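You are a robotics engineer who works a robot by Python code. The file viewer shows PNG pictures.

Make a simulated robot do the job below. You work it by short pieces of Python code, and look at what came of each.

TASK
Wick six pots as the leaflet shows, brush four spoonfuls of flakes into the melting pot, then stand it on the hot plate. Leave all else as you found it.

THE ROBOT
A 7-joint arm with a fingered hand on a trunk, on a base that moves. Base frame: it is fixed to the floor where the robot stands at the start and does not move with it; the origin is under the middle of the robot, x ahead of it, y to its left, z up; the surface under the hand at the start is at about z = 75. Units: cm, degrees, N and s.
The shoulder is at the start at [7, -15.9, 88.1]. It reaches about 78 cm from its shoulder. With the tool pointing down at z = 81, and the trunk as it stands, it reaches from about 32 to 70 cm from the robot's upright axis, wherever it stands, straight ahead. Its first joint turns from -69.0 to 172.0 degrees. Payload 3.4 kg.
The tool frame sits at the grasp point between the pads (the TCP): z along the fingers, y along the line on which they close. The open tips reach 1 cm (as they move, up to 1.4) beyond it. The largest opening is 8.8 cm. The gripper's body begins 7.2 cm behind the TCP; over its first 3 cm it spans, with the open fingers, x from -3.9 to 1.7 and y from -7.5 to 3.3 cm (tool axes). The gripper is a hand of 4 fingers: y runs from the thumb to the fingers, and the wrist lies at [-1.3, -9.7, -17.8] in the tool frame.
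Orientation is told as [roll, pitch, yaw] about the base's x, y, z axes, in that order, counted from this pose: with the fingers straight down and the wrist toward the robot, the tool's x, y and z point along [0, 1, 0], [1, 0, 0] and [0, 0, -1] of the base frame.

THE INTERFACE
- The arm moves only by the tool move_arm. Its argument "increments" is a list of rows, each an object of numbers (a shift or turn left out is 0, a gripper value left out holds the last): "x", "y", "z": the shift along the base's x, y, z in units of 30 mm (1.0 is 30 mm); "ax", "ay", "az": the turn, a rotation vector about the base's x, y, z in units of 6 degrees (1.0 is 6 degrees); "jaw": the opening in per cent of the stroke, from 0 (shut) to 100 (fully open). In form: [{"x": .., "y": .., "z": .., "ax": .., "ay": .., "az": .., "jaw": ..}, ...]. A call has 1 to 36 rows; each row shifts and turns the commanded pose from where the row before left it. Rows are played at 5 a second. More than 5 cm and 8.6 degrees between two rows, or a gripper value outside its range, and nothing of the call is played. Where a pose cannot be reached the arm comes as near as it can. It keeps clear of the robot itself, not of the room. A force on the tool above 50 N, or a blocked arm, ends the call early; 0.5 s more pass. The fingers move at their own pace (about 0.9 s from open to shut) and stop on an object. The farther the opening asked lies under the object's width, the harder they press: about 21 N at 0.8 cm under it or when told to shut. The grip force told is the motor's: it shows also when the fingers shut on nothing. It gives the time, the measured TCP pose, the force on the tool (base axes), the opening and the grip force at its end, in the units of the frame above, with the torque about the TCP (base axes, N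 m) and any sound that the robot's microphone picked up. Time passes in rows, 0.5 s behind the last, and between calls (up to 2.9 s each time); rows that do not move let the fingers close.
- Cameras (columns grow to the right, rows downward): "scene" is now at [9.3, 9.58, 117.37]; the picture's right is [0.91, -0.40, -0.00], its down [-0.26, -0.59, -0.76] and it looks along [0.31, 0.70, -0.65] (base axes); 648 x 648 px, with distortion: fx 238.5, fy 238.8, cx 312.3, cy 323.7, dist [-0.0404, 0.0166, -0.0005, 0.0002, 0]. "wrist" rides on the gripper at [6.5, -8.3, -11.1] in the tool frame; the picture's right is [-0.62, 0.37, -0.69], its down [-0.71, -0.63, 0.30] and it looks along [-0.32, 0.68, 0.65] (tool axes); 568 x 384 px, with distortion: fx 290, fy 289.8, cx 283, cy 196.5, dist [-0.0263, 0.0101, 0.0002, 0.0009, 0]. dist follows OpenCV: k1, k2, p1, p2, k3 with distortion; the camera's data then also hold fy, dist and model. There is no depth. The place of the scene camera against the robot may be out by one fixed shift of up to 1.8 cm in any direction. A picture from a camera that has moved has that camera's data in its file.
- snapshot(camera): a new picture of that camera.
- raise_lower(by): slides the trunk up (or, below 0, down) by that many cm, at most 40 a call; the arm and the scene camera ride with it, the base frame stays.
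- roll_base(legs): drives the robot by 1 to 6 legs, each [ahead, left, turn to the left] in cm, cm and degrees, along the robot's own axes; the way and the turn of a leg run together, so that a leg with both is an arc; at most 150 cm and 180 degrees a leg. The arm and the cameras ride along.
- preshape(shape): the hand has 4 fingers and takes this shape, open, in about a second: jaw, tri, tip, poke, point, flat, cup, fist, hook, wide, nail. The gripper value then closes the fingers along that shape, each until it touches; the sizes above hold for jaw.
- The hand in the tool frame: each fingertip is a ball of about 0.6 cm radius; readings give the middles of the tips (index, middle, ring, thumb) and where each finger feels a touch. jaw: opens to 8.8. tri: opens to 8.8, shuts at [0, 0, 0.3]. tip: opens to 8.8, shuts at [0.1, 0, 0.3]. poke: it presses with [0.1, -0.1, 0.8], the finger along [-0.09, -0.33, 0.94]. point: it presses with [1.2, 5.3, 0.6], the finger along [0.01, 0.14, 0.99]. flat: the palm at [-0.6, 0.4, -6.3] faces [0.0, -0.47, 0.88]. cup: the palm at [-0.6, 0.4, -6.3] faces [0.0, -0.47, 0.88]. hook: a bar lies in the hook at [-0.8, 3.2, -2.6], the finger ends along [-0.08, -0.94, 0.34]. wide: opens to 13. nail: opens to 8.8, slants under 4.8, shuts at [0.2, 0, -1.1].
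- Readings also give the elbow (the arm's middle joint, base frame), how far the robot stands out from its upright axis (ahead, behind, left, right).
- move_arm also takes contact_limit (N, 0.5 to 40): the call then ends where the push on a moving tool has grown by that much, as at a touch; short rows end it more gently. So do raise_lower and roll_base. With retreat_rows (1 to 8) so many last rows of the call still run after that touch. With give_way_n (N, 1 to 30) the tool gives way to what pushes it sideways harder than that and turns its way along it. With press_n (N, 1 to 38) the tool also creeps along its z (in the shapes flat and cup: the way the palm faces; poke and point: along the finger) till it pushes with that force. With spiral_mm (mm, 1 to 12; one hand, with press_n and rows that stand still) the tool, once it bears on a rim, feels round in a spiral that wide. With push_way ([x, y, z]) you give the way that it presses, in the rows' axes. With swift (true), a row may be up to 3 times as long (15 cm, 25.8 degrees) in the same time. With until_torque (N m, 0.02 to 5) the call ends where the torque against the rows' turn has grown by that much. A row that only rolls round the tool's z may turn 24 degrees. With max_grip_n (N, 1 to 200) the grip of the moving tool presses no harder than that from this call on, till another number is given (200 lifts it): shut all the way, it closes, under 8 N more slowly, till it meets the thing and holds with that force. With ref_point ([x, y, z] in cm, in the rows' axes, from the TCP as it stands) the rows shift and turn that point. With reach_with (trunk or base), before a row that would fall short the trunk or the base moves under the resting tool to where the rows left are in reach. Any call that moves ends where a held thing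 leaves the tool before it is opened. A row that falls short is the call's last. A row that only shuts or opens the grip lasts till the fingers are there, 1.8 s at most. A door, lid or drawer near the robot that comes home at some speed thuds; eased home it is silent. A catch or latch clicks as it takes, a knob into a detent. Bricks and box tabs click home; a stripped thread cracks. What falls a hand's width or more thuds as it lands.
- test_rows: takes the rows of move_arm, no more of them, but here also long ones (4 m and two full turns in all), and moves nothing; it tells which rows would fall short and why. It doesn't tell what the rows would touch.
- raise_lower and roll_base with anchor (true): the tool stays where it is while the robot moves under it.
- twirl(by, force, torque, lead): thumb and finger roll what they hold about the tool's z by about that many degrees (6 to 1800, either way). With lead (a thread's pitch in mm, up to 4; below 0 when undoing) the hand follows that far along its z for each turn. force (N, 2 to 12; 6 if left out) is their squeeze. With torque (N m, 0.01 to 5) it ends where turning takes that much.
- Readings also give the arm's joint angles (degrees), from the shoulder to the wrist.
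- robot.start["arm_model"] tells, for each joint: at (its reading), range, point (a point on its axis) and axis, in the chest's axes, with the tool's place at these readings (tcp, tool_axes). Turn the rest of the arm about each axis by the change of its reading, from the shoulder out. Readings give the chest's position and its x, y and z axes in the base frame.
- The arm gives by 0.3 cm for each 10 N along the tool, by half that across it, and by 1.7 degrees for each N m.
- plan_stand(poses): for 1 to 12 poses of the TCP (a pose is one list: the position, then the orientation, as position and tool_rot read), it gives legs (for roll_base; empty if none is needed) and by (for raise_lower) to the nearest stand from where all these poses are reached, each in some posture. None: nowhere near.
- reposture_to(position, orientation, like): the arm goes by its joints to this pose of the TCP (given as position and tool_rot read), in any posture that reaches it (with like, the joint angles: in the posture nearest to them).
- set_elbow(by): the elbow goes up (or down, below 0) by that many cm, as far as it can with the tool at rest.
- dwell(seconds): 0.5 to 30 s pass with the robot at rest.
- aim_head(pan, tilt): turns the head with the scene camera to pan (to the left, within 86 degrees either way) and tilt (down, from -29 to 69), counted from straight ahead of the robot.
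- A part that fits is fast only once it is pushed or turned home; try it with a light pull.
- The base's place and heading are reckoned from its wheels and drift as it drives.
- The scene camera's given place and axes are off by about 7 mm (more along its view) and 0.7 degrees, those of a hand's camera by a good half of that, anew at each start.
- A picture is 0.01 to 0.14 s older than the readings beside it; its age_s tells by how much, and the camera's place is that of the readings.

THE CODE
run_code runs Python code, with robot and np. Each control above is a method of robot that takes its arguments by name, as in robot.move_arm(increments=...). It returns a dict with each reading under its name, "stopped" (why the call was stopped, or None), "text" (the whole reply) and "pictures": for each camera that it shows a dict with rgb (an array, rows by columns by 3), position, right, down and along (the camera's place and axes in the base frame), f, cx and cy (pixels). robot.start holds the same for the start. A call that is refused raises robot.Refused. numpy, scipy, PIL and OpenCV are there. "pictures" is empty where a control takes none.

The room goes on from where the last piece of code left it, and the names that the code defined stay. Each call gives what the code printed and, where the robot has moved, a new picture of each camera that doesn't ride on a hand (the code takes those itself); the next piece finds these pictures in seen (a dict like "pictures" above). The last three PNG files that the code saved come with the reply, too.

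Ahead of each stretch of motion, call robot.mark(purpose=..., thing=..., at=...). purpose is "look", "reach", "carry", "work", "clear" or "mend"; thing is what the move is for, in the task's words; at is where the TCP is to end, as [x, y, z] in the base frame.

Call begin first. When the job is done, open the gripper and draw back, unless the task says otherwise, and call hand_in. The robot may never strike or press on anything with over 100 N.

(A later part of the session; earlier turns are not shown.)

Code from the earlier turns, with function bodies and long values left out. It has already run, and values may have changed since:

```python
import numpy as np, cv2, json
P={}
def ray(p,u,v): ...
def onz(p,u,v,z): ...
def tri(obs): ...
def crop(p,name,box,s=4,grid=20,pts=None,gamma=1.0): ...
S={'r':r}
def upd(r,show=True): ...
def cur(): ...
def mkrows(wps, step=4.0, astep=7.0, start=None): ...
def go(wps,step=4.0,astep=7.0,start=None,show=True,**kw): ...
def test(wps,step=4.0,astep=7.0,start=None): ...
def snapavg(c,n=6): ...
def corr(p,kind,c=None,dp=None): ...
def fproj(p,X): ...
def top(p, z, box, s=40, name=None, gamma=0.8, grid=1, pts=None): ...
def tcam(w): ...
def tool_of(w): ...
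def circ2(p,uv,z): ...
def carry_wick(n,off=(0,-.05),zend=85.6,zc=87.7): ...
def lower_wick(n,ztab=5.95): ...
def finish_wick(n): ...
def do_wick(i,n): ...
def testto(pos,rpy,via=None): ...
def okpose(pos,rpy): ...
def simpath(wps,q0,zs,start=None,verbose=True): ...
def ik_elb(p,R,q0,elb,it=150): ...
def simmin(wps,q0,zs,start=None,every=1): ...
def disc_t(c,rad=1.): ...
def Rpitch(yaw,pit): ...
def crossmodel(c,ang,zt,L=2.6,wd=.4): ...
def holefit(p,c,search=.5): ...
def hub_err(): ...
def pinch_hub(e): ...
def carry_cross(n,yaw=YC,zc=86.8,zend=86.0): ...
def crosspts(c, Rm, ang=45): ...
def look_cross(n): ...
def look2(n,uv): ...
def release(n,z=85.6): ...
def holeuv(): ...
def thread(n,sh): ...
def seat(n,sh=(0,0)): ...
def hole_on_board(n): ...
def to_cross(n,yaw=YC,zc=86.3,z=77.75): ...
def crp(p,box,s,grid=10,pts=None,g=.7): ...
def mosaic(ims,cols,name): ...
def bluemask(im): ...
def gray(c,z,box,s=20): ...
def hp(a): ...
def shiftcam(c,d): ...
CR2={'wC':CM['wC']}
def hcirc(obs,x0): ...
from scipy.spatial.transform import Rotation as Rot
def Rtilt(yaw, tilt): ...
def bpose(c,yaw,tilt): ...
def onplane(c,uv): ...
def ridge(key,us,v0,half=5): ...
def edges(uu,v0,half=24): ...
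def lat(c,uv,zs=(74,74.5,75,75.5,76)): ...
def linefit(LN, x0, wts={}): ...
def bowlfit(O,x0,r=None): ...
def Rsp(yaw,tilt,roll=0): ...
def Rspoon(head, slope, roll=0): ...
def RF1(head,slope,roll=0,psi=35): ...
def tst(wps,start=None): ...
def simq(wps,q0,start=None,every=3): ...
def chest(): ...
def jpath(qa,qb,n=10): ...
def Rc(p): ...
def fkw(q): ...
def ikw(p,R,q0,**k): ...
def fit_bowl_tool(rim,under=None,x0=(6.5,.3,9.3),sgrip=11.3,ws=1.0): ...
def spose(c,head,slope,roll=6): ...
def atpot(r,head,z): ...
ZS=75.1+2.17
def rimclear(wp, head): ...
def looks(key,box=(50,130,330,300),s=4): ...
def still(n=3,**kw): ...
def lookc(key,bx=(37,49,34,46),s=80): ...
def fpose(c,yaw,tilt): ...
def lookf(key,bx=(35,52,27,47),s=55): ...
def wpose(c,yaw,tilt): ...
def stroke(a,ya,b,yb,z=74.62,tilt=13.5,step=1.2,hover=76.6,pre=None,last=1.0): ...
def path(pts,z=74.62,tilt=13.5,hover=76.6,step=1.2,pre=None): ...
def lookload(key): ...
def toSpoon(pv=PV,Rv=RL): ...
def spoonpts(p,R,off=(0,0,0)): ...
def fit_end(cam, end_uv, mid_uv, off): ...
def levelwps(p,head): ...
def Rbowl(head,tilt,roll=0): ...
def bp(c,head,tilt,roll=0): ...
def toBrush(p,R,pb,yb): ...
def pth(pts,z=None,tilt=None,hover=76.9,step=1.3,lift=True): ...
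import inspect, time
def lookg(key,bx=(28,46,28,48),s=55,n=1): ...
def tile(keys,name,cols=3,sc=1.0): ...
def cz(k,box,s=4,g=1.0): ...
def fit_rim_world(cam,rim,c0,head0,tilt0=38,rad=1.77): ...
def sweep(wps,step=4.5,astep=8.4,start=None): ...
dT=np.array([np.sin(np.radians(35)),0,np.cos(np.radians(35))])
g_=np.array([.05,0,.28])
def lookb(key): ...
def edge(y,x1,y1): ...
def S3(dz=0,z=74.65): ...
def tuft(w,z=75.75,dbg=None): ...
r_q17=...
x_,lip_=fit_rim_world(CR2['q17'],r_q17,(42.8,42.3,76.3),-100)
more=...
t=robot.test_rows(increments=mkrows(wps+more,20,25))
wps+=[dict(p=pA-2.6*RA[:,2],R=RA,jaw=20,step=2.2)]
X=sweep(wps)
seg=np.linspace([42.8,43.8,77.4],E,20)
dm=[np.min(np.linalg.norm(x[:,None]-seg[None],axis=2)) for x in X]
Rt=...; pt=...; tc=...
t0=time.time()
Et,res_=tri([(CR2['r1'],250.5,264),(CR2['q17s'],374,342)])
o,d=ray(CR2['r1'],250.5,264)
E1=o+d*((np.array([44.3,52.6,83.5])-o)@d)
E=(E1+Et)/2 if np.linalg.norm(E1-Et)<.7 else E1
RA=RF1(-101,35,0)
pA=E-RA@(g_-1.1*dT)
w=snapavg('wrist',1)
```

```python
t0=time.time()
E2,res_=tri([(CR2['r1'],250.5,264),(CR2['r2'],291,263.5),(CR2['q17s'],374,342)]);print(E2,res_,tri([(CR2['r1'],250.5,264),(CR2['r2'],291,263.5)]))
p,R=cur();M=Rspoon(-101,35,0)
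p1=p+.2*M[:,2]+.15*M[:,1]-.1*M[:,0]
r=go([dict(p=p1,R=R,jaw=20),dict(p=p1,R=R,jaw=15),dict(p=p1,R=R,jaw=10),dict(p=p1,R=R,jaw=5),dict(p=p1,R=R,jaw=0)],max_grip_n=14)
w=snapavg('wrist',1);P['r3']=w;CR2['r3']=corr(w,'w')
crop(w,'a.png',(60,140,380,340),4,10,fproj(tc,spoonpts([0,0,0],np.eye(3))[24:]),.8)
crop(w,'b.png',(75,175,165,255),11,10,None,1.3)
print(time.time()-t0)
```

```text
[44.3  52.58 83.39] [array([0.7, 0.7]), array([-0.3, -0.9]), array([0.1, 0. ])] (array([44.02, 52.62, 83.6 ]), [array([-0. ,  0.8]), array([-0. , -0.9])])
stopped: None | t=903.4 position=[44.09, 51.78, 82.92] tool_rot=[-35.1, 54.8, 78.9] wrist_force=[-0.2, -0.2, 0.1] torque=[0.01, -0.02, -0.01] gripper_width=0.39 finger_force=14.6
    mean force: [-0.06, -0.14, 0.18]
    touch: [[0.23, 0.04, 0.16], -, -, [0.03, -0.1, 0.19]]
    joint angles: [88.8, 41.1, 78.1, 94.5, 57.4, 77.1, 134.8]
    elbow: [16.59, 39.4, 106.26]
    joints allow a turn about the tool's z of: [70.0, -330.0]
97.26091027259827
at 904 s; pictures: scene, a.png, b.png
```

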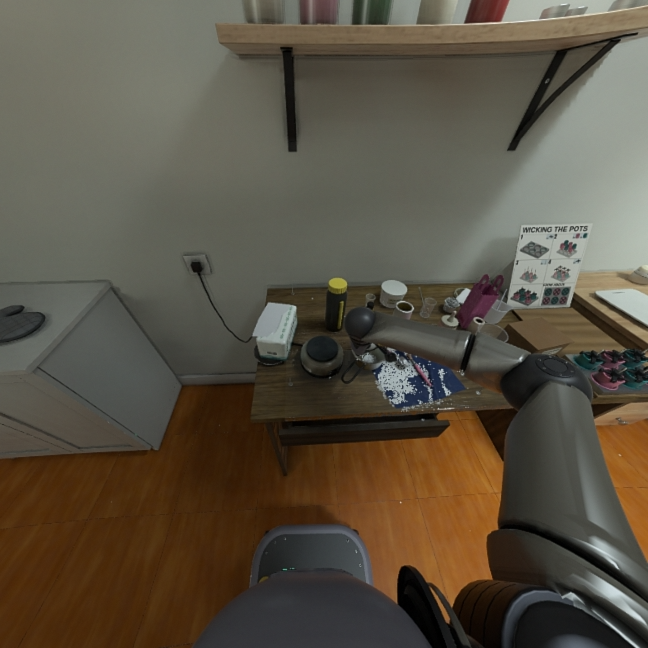

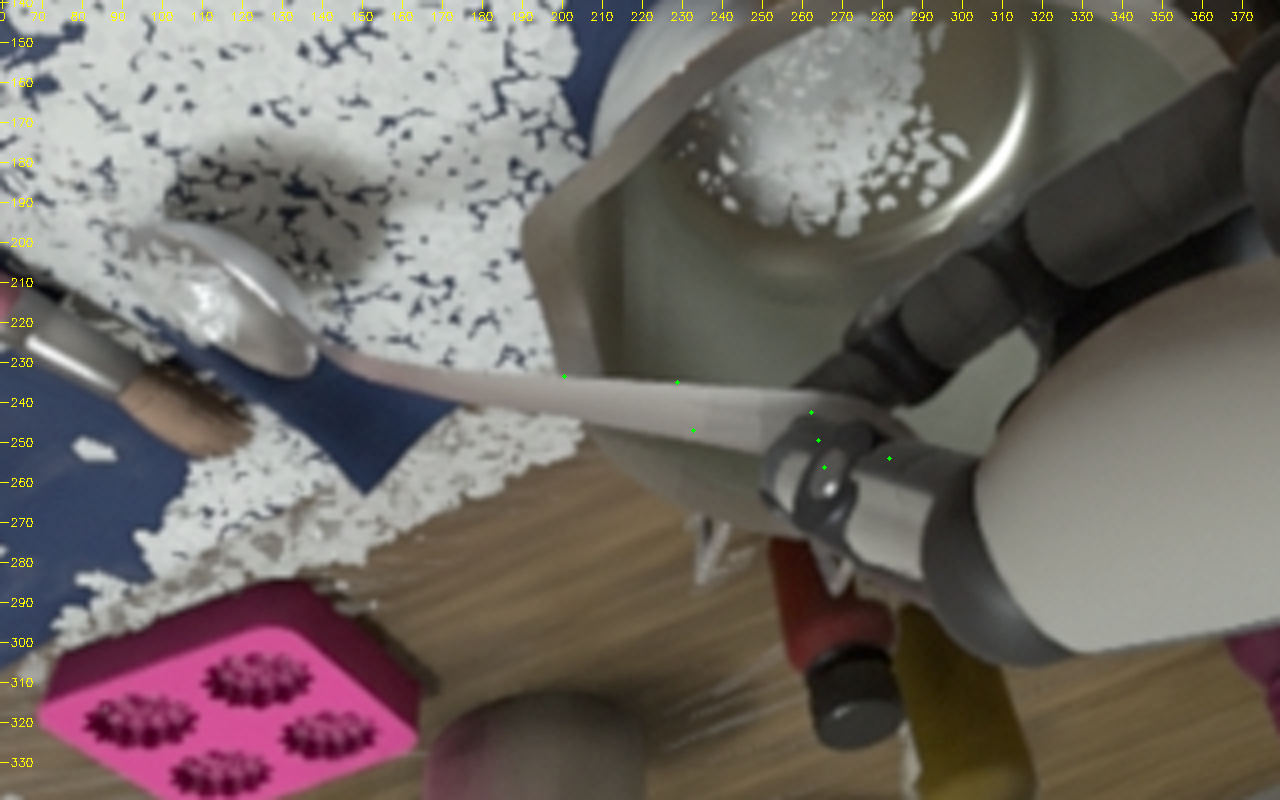

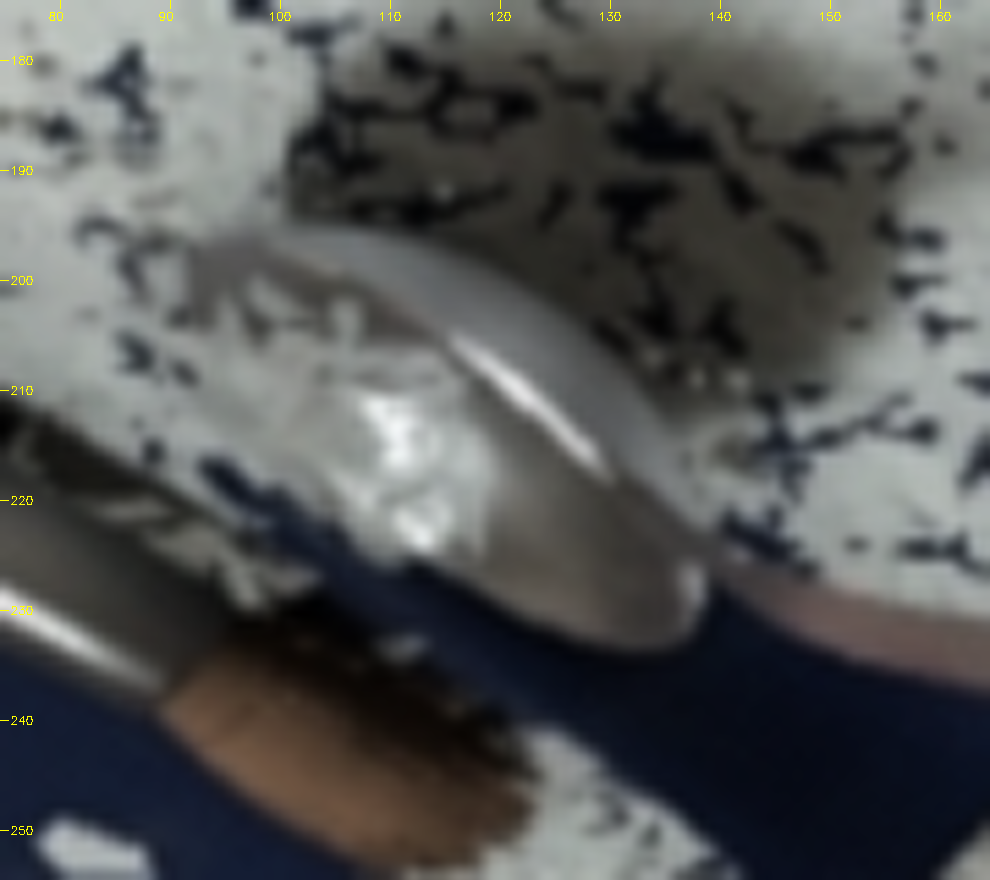

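```python
t0=time.time()
c_,n_=fit_bowl_tool([(91.5,199),(94,196.5),(99,197),(108,201),(118,208),(130,218),(136,224),(138.3,229),(136,233),(131,233.8),(122,231.5),(113,227),(101,218),(94,209)],sgrip=10.95)
SP=dict(cb=c_,nb=n_)
PC=np.array([44.65,53.4])
th=np.radians(np.arange(0,360,5));rr=5.2+.9*np.exp(-((np.degrees(th)-225)/14)**2)+.9*np.exp(-((np.degrees(th)-45)/14)**2)
OB=np.vstack([np.c_[PC[0]+rr*np.cos(th),PC[1]+rr*np.sin(th),np.full(len(th),80.55)],np.c_[PC[0]+4.6*np.cos(th),PC[1]+4.6*np.sin(th),np.full(len(th),78.3)],np.linspace([41.3,57.8,80.7],[35.6,63.3,80.7],16),np.linspace([39.5,55.7,80.7],[33.6,61.3,80.7],16),[[34.2,62.6,80.7]]])
HS=np.array([[0,.7,.3],[.4,2,-1.8],[.4,2.6,-4],[.3,2.8,-7],[-2.3,2.3,-4],[-3.2,2.6,-7.2],[0,-3.2,-3.5]])
def spclear(wps,step=1.5,astep=6,start=None):
    rows=mkrows(wps,step,astep,start);p,R=cur() if start is None else start;o=[]
    for row in rows:
        p=p+3*np.array([row['x'],row['y'],row['z']]);R=Rot.from_rotvec(6*np.array([row['ax'],row['ay'],row['az']]),degrees=True).as_matrix()@R
        H=p+np.linspace([0,0,.3],SP['cb']*.84,14)@R.T;B=p+R@SP['cb'];Hd=p+HS@R.T
        dd=lambda X: np.min(np.linalg.norm(X[:,None]-OB[None],axis=2))
        o.append((dd(H)-.5,dd(B[None])-1.8,dd(Hd)-.8,Hd[:,2].min()-.8))
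    o=np.array(o);print('handle',o[:,0].round(1));print('bowl',o[:,1].round(1));print('hand',o[:,2].round(1),'zmin',o[:,3].min().round(1));return o
p,R=cur();cs=p+R@(c_+1.25*n_);print('sphere',cs)
wps=[dict(**bp(cs+[0,-.2,1.2],-101,29),step=1,astep=5),dict(**bp(cs+[-.5,0,4.2],-96,16),step=1.5,astep=6),dict(**bp([37.5,45.5,82.3],-72,18),step=2.2,astep=8),dict(**bp([35.2,48.8,79.6],-59,28),step=2,astep=8)]
o=spclear(wps)
if o[2:,:3].min()>.4:
    robot.mark(purpose='carry',thing='spoon (to the back of the flakes)',at=wps[-1]['p'])
    go(wps)
    w=snapavg('wrist',1);P['r4']=w;CR2['r4']=corr(w,'w')
    crop(w,'a.png',(0,0,568,384),2.3,50,fproj(tc,spoonpts([0,0,0],np.eye(3))[:24]),.9)
    crop(w,'b.png',(75,165,165,245),11,10,None,1.3)
    top(CR2['r4'],75.2,(28,53,32,57),42,'c.png',.9)
print(time.time()-t0)
```

```text
centre [ 6.08 -0.17  9.45] normal [-0.06 -1.    0.04] rms 0.5186917771815049 dist 10.983861484240933
sphere [42.7  41.88 77.61]
handle [-0.3 -0.1  0.4  0.7  1.2  1.3  1.3  1.8  2.6  3.4  3.7  4.5  5.3]
bowl [4.8 4.9 4.7 4.5 4.4 4.1 3.6 3.1 2.7 2.6 2.5 2.9 3.7]
hand [1.7 1.6 1.2 0.8 0.5 0.8 0.7 1.3 2.  2.4 3.5 4.2 4.6] zmin 81.0
0.07498478889465332
at 904 s; pictures: none, as the robot has not moved
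```

```python
t0=time.time()
robot.mark(purpose='carry',thing='spoon (to the back of the flakes)',at=wps[-1]['p'])
go(wps)
def looks(key,bx=(28,53,32,57),s=42):
    w=snapavg('wrist',1);P[key]=w;CR2[key]=corr(w,'w')
    crop(w,'a.png',(0,0,568,384),2.3,50,fproj(tc,spoonpts([0,0,0],np.eye(3))[:24]),.9)
    crop(w,'b.png',(70,165,160,245),11,10,None,1.3)
    top(CR2[key],75.2,bx,s,'c.png',.9)
looks('r4')
print(time.time()-t0)
```

```text
stopped: None | t=907.0 position=[29.59, 57.95, 83.68] tool_rot=[-40.7, 62.0, 112.6] wrist_force=[-0.1, -0.9, 0.0] torque=[-0.02, 0.03, 0.01] gripper_width=0.38 finger_force=14.2
    touch: [[0.19, 0.01, 0.25], -, -, [0.2, -0.1, 0.05]]
    joint angles: [95.8, 56.6, 63.4, 140.9, 38.1, 75.8, 129.7]
    elbow: [11.67, 33.67, 107.86]
    joints allow a turn about the tool's z of: [10.0, -160.0]
60.992342948913574
at 907 s; pictures: scene, a.png, b.png, c.png
```

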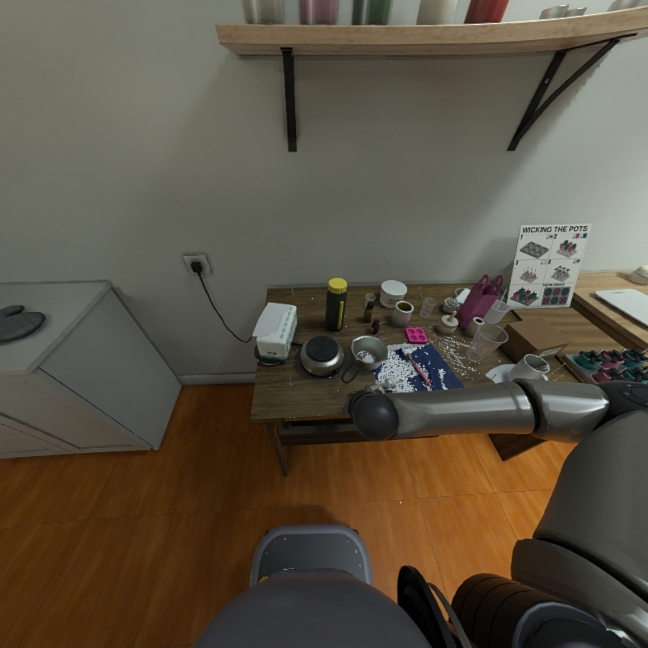

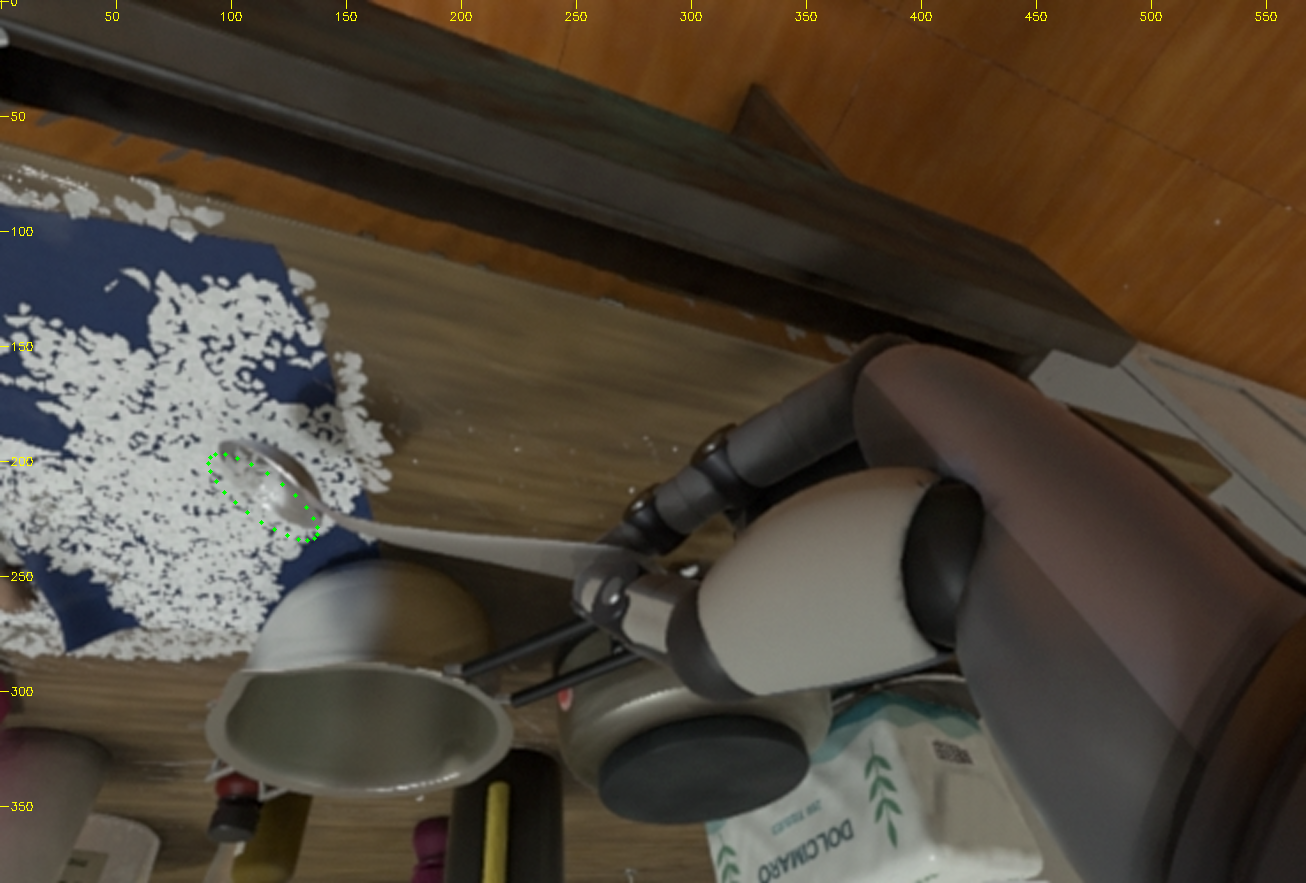

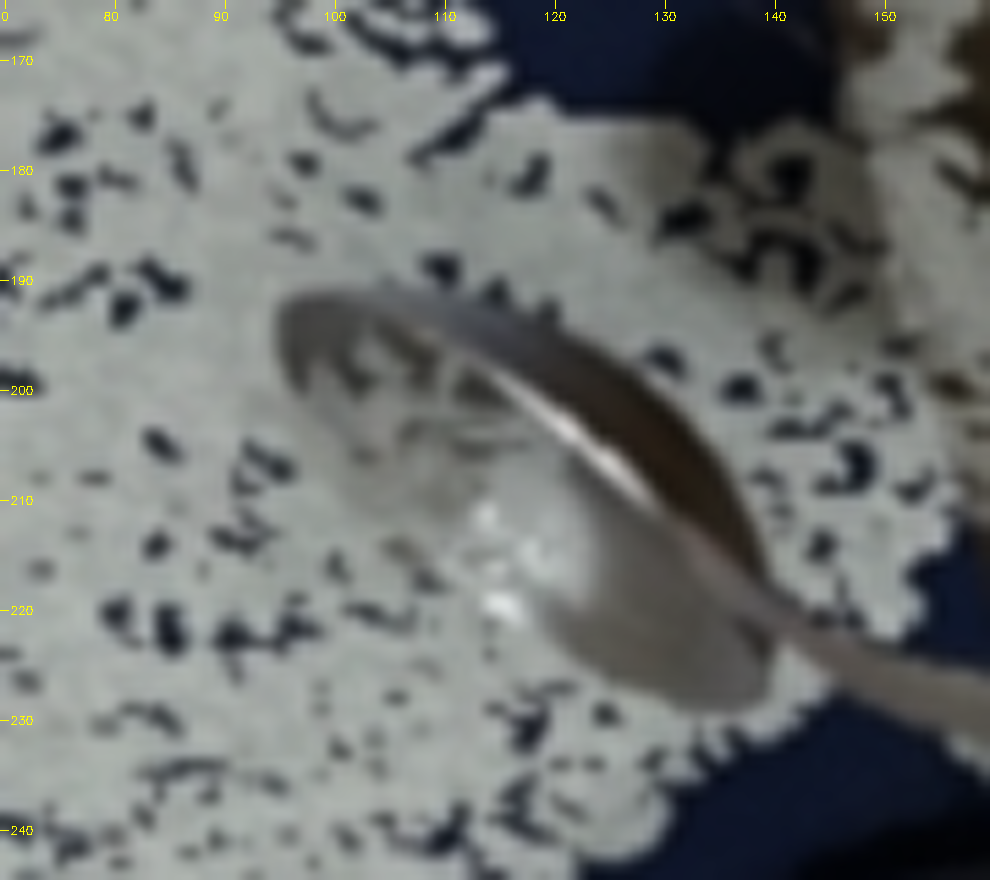

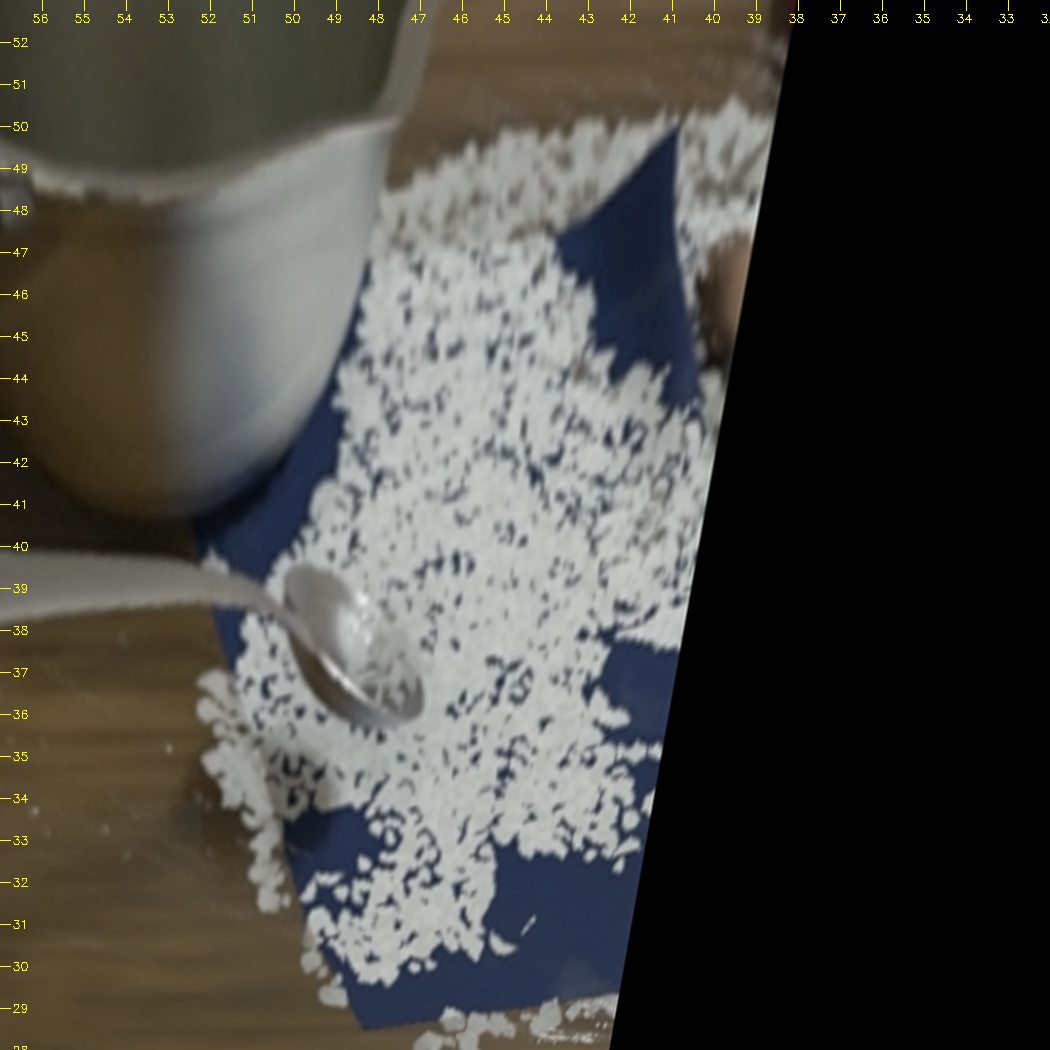

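```python
t0=time.time()
c_,n_=fit_bowl_tool([(94.7,194),(97,191.3),(103,191.5),(113,197),(124,206),(133,214),(139,222),(139.3,226.5),(135,229.3),(127,227.5),(119,222),(106,211),(97,201)],sgrip=10.95)
SP=dict(cb=c_,nb=n_)
zc=ZS-.35
def B(x,y,z,h,t,step=1.6,astep=8): return dict(**bp([x,y,z],h,t),step=step,astep=astep)
wps=[B(33.7,49.0,ZS+.8,-52,44),B(33.7,49.0,zc,-50,48,.6),B(37.4,45.6,zc,-50,48),B(39.7,43.0,zc,-60,47),B(40.5,41.7,zc,-69,44,1.2),B(40.8,41.0,zc+.1,-71,25,2,7),B(40.9,40.9,78.4,-71,10,2,7.5),B(41,41.3,80.8,-72,2,2.5,8)]
o=spclear(wps)
t=test(wps)
if 'every row' in t['text'] and o[:,:3].min()>.5:
    robot.mark(purpose='work',thing='fill the spoon with flakes against the brush',at=wps[-1]['p'])
    go(wps);looks('r5')
print(time.time()-t0)
```

```text
centre [6.21 0.18 9.32] normal [-0.02 -1.    0.09] rms 0.34111764075394285 dist 10.950829137536369
handle [6.4 7.2 7.4 7.6 7.  6.2 5.5 4.9 4.2 3.6 3.  2.5 2.  1.7 1.7 1.9 2.  2.3 2.4 2.  1.4]
bowl [4.9 5.8 5.9 6.  5.5 5.1 4.8 4.5 4.6 4.7 5.  5.4 5.7 6.1 6.4 6.5 6.6 6.6 6.5 6.  5.6]
hand [5.9 7.1 7.2 7.3 7.3 7.2 7.2 7.2 6.4 5.4 4.4 3.5 2.6 1.9 1.6 1.2 1.7 2.1 2.1 1.9 1.7] zmin 75.3
21 every row is in reach
fingertips at the last pose, as now bent (base frame): [[37.6, 51.6, 78.8], [34.2, 55.5, 79.1], [34.5, 57.0, 79.4], [37.6, 51.8, 79.7]]
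stopped: None | t=915.2 position=[37.43, 51.98, 79.33] tool_rot=[-149.8, 85.8, -8.0] wrist_force=[0.2, 0.3, 0.0] torque=[0.03, -0.02, 0.0] gripper_width=0.38 finger_force=14.0
    touch: [[0.15, 0.12, 0.2], -, -, [0.12, -0.05, 0.1]]
    joint angles: [86.6, 37.3, 54.9, 113.3, 23.0, 92.4, 134.5]
    elbow: [17.46, 40.77, 104.41]
    joints allow a turn about the tool's z of: [50.0, -140.0]
176.10656094551086
at 915 s; pictures: scene, a.png, b.png, c.png
```

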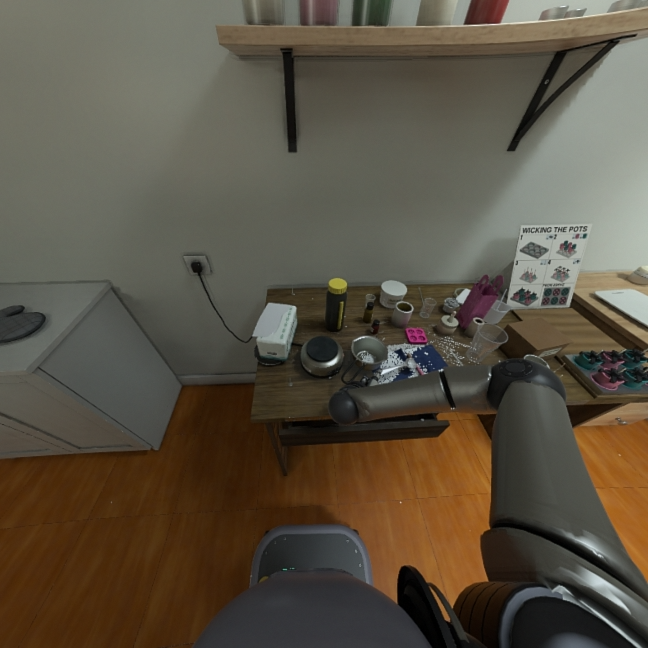

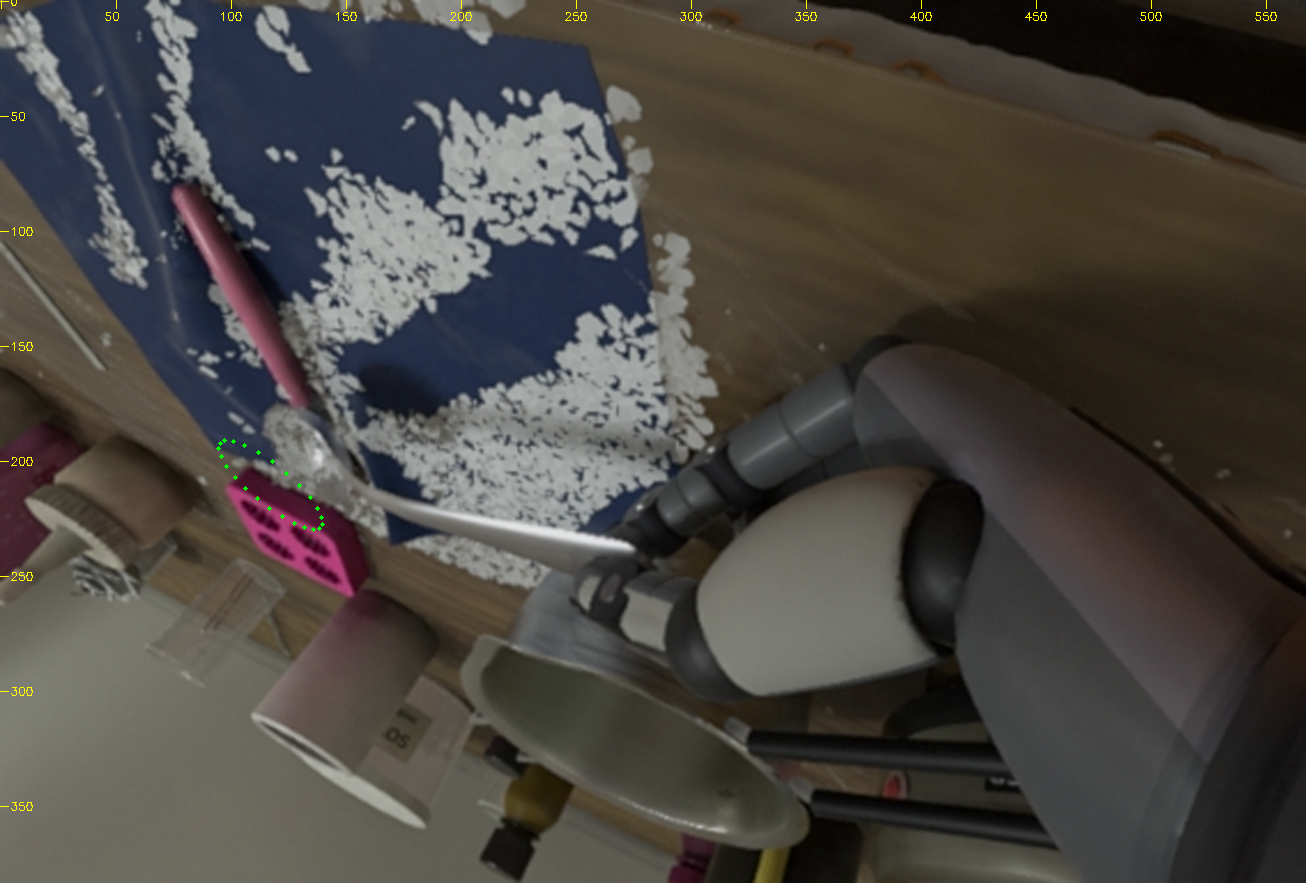

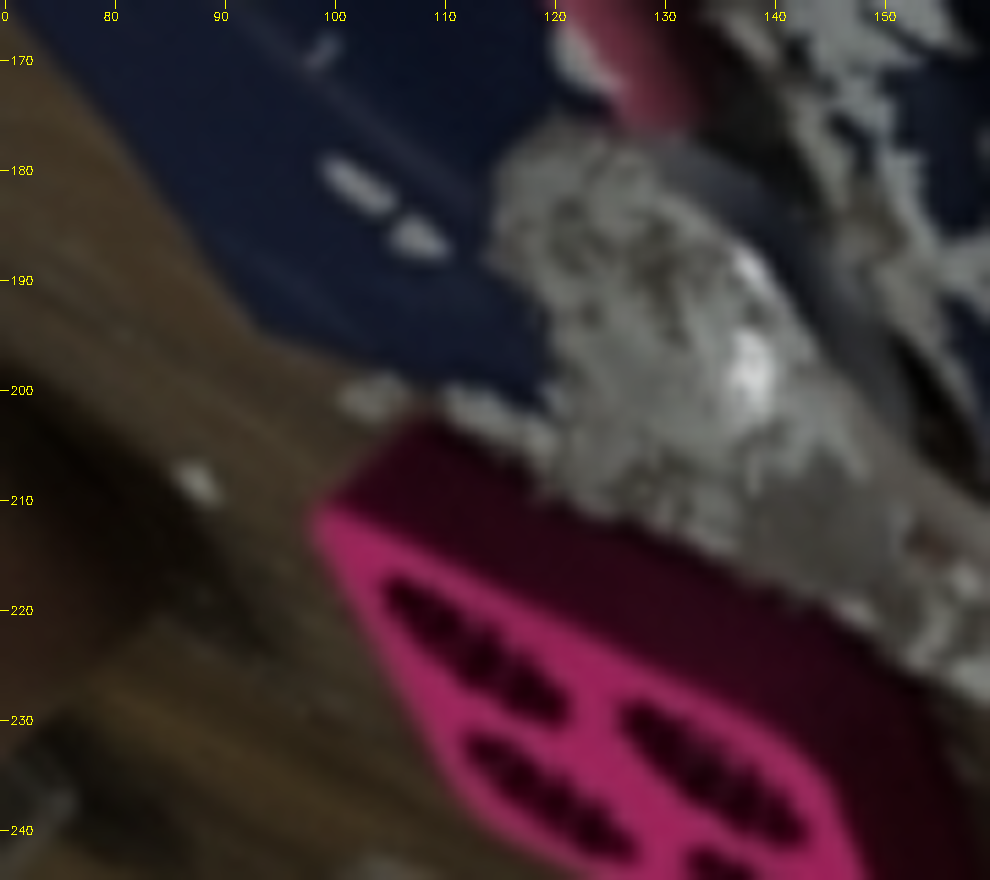

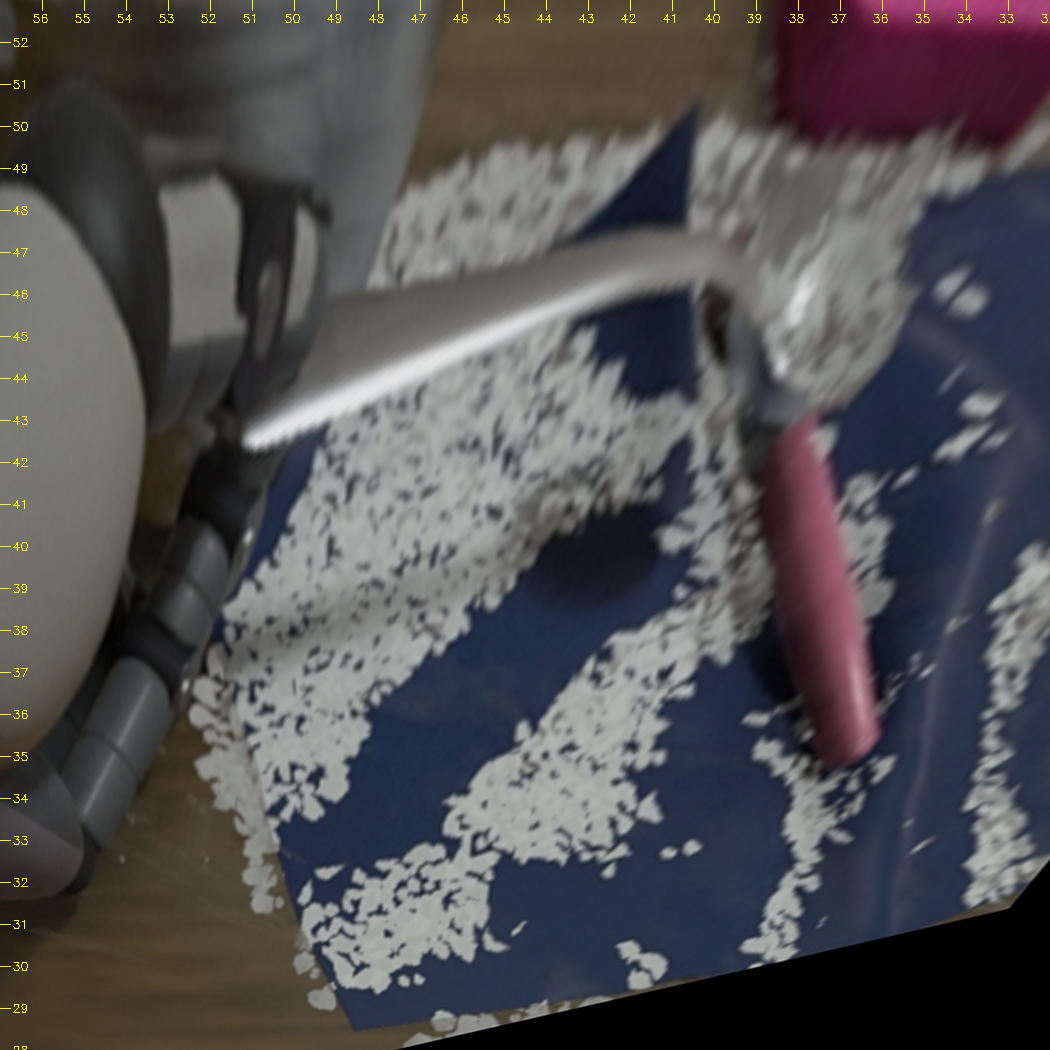

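```python
crop(P['r5'],'a.png',(100,160,190,240),11,10,None,.8)
crop(P['r5'],'b.png',(100,160,320,300),5,10,None,.8)
crop(seen['scene'],'c.png',(340,325,460,410),10,10,None,.9);
```

```text
at 915 s; pictures: a.png, b.png, c.png
```

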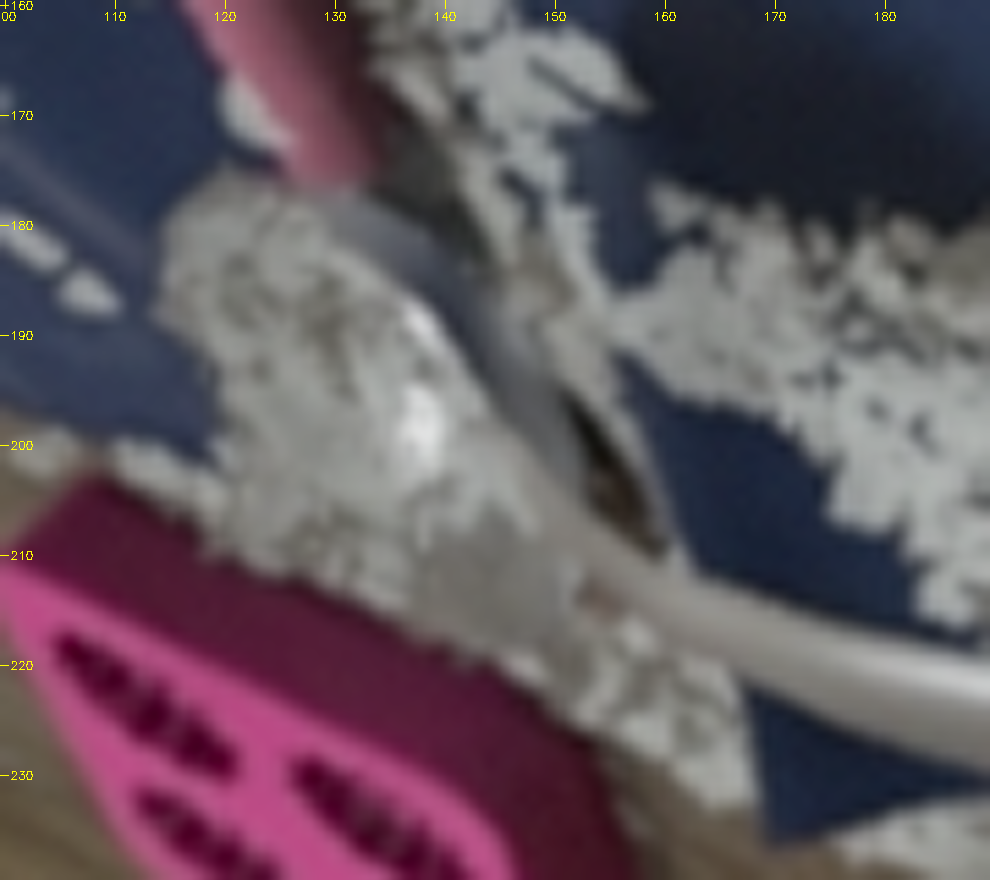

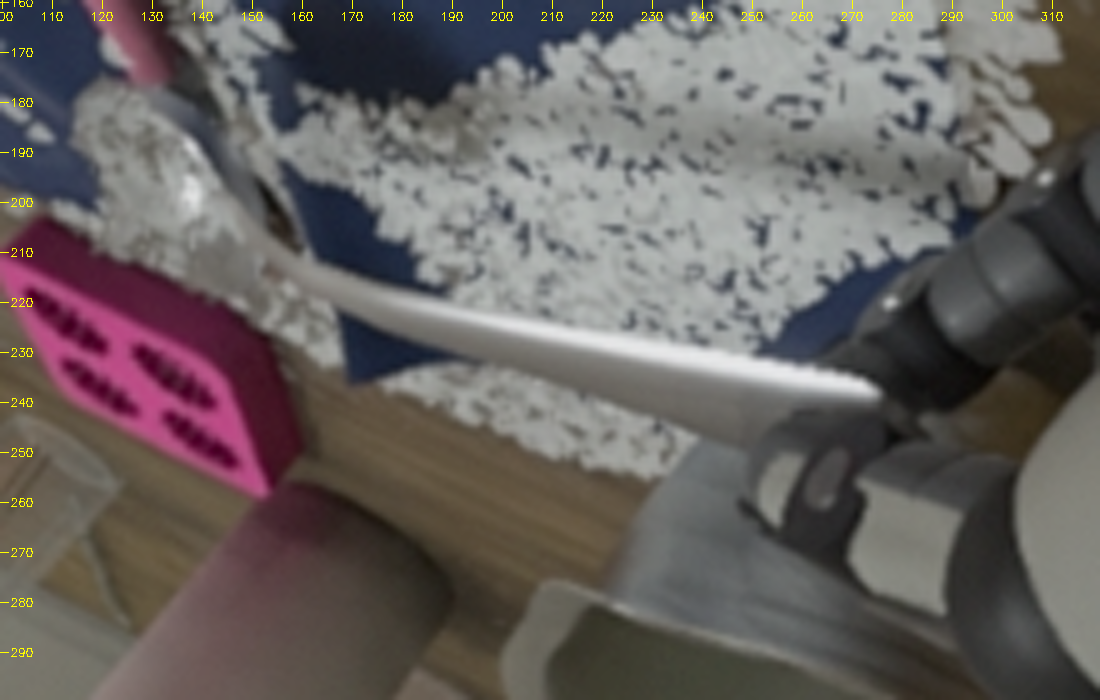

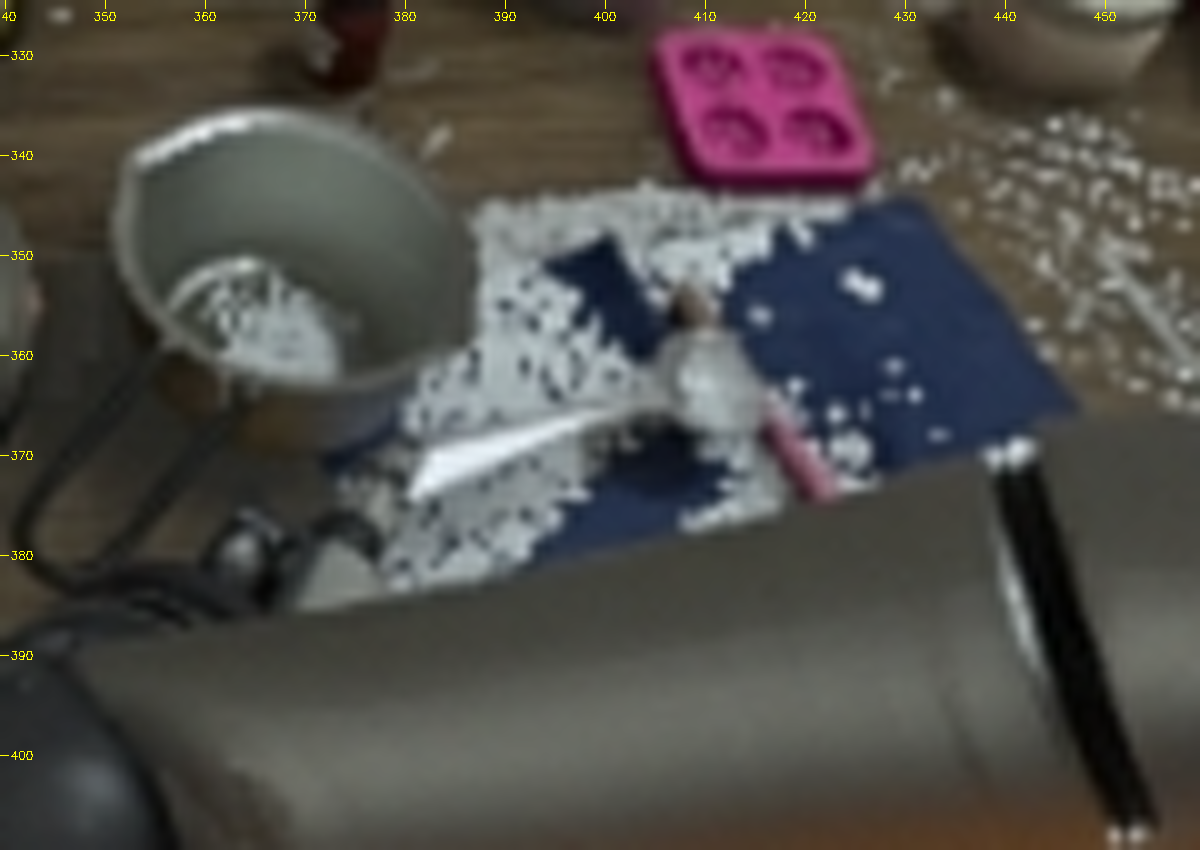

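```python
t0=time.time()
SPh=dict(SP)
c_,n_=fit_bowl_tool([(115,181),(120,176),(128,179),(136,186),(143,196),(150,207),(153,216),(149,220),(139,217),(127,208),(119,196)],sgrip=10.95)
p,R=cur();cw=p+R@c_;nw=R@n_;print('bowl',cw,'normal',nw, 'old tilt normal',R@SPh['nb'])
SP=dict(cb=c_,nb=n_)
cs=p+R@(c_+1.25*n_);print(cs,np.degrees(np.arctan2(*(cw-p)[[1,0]])))
```

```text
centre [6.12 1.46 9.16] normal [ 0.16 -0.99  0.06] rms 0.5909435563555545 dist 10.861447431133133
bowl [40.94 41.5  78.23] normal [-0.12 -0.15  0.98] old tilt normal [ 0.01 -0.04  1.  ]
[40.78 41.31 79.45] -71.50391004827253
at 915 s; pictures: none, as the robot has not moved
```

```python
t0=time.time()
def dumpw(h=-76):
    return [B(43.6,50.5,87.0,h,6,2.2,6),B(44.4,52.9,86.0,h,14,1.6,6),B(44.4,52.9,83.4,h,34,1.5,7),B(44.4,53,81.3,h,58,1.5,8),B(44.4,53,80.8,h,76,1.5,8)]
wps=[dict(p=p+[-.4,0,2.0],R=R,step=1.0),B(40.7,41.6,84.5,-72,4,1.5,5),B(41.8,45,87.2,-73,3,2.0,5)]+dumpw()
o=spclear(wps)
X=sweep(wps,2,6);print('hand pts near hot plate',[round(float(np.min([q[2] for q in x if np.linalg.norm(q[:2]-[45,67.4])<8]+[99])),1) for x in X])
t=test(wps)
if 'every row' in t['text'] and o[:,:3].min()>.5:
    robot.mark(purpose='work',thing='tip the second spoonful of flakes into the melting pot',at=wps[-1]['p'])
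    go(wps);looks('r6')
    crop(P['r6'],'b.png',(0,100,200,280),6,10,None,1.0)
print(time.time()-t0)
```

```text
handle [1.4 1.4 1.6 2.1 3.2 3.7 4.3 5.1 5.  5.2 5.3 5.2 4.9 4.5 4.1 3.7 3.6 3.5 3.4 3.3 3.5 3.6 3.7]
bowl [5.6 5.5 5.5 5.4 5.7 5.1 4.7 4.7 3.8 3.5 3.9 4.1 4.6 4.1 3.7 3.3 3.1 3.  2.8 2.6 2.6 2.5 2.5]
hand [1.6 1.5 1.5 1.3 1.2 0.6 1.2 2.  2.4 2.8 3.2 4.2 5.3 5.9 6.4 6.8 7.2 7.6 8.  8.2 8.5 9.  9.5] zmin 76.0
hand pts near hot plate [99.0, 99.0, 99.0, 99.0, 99.0, 99.0, 99.0, 99.0, 99.0, 83.5, 83.4, 83.2, 83.7, 84.5, 85.2, 86.1, 86.9, 87.7, 88.2, 88.7, 89.2, 94.3, 95.2]
23 every row is in reach
fingertips at the last pose, as now bent (base frame): [[43.4, 57.0, 90.8], [41.2, 57.5, 95.5], [41.9, 58.0, 96.7], [43.7, 56.3, 91.3]]
stopped: None | t=923.9 position=[43.64, 56.64, 91.19] tool_rot=[-32.6, 21.4, 109.8] wrist_force=[0.0, -0.6, -0.7] torque=[0.01, -0.02, -0.04] gripper_width=0.36 finger_force=14.2
    touch: [[0.09, 0.07, 0.16], -, -, [-0.07, -0.07, 0.09]]
    joint angles: [85.8, 54.4, 99.2, 94.8, 97.7, 65.3, 91.3]
    elbow: [12.48, 34.68, 106.29]
    joints allow a turn about the tool's z of: [60.0, -360.0]
116.93030953407288
at 924 s; pictures: scene, a.png, c.png, b.png
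```

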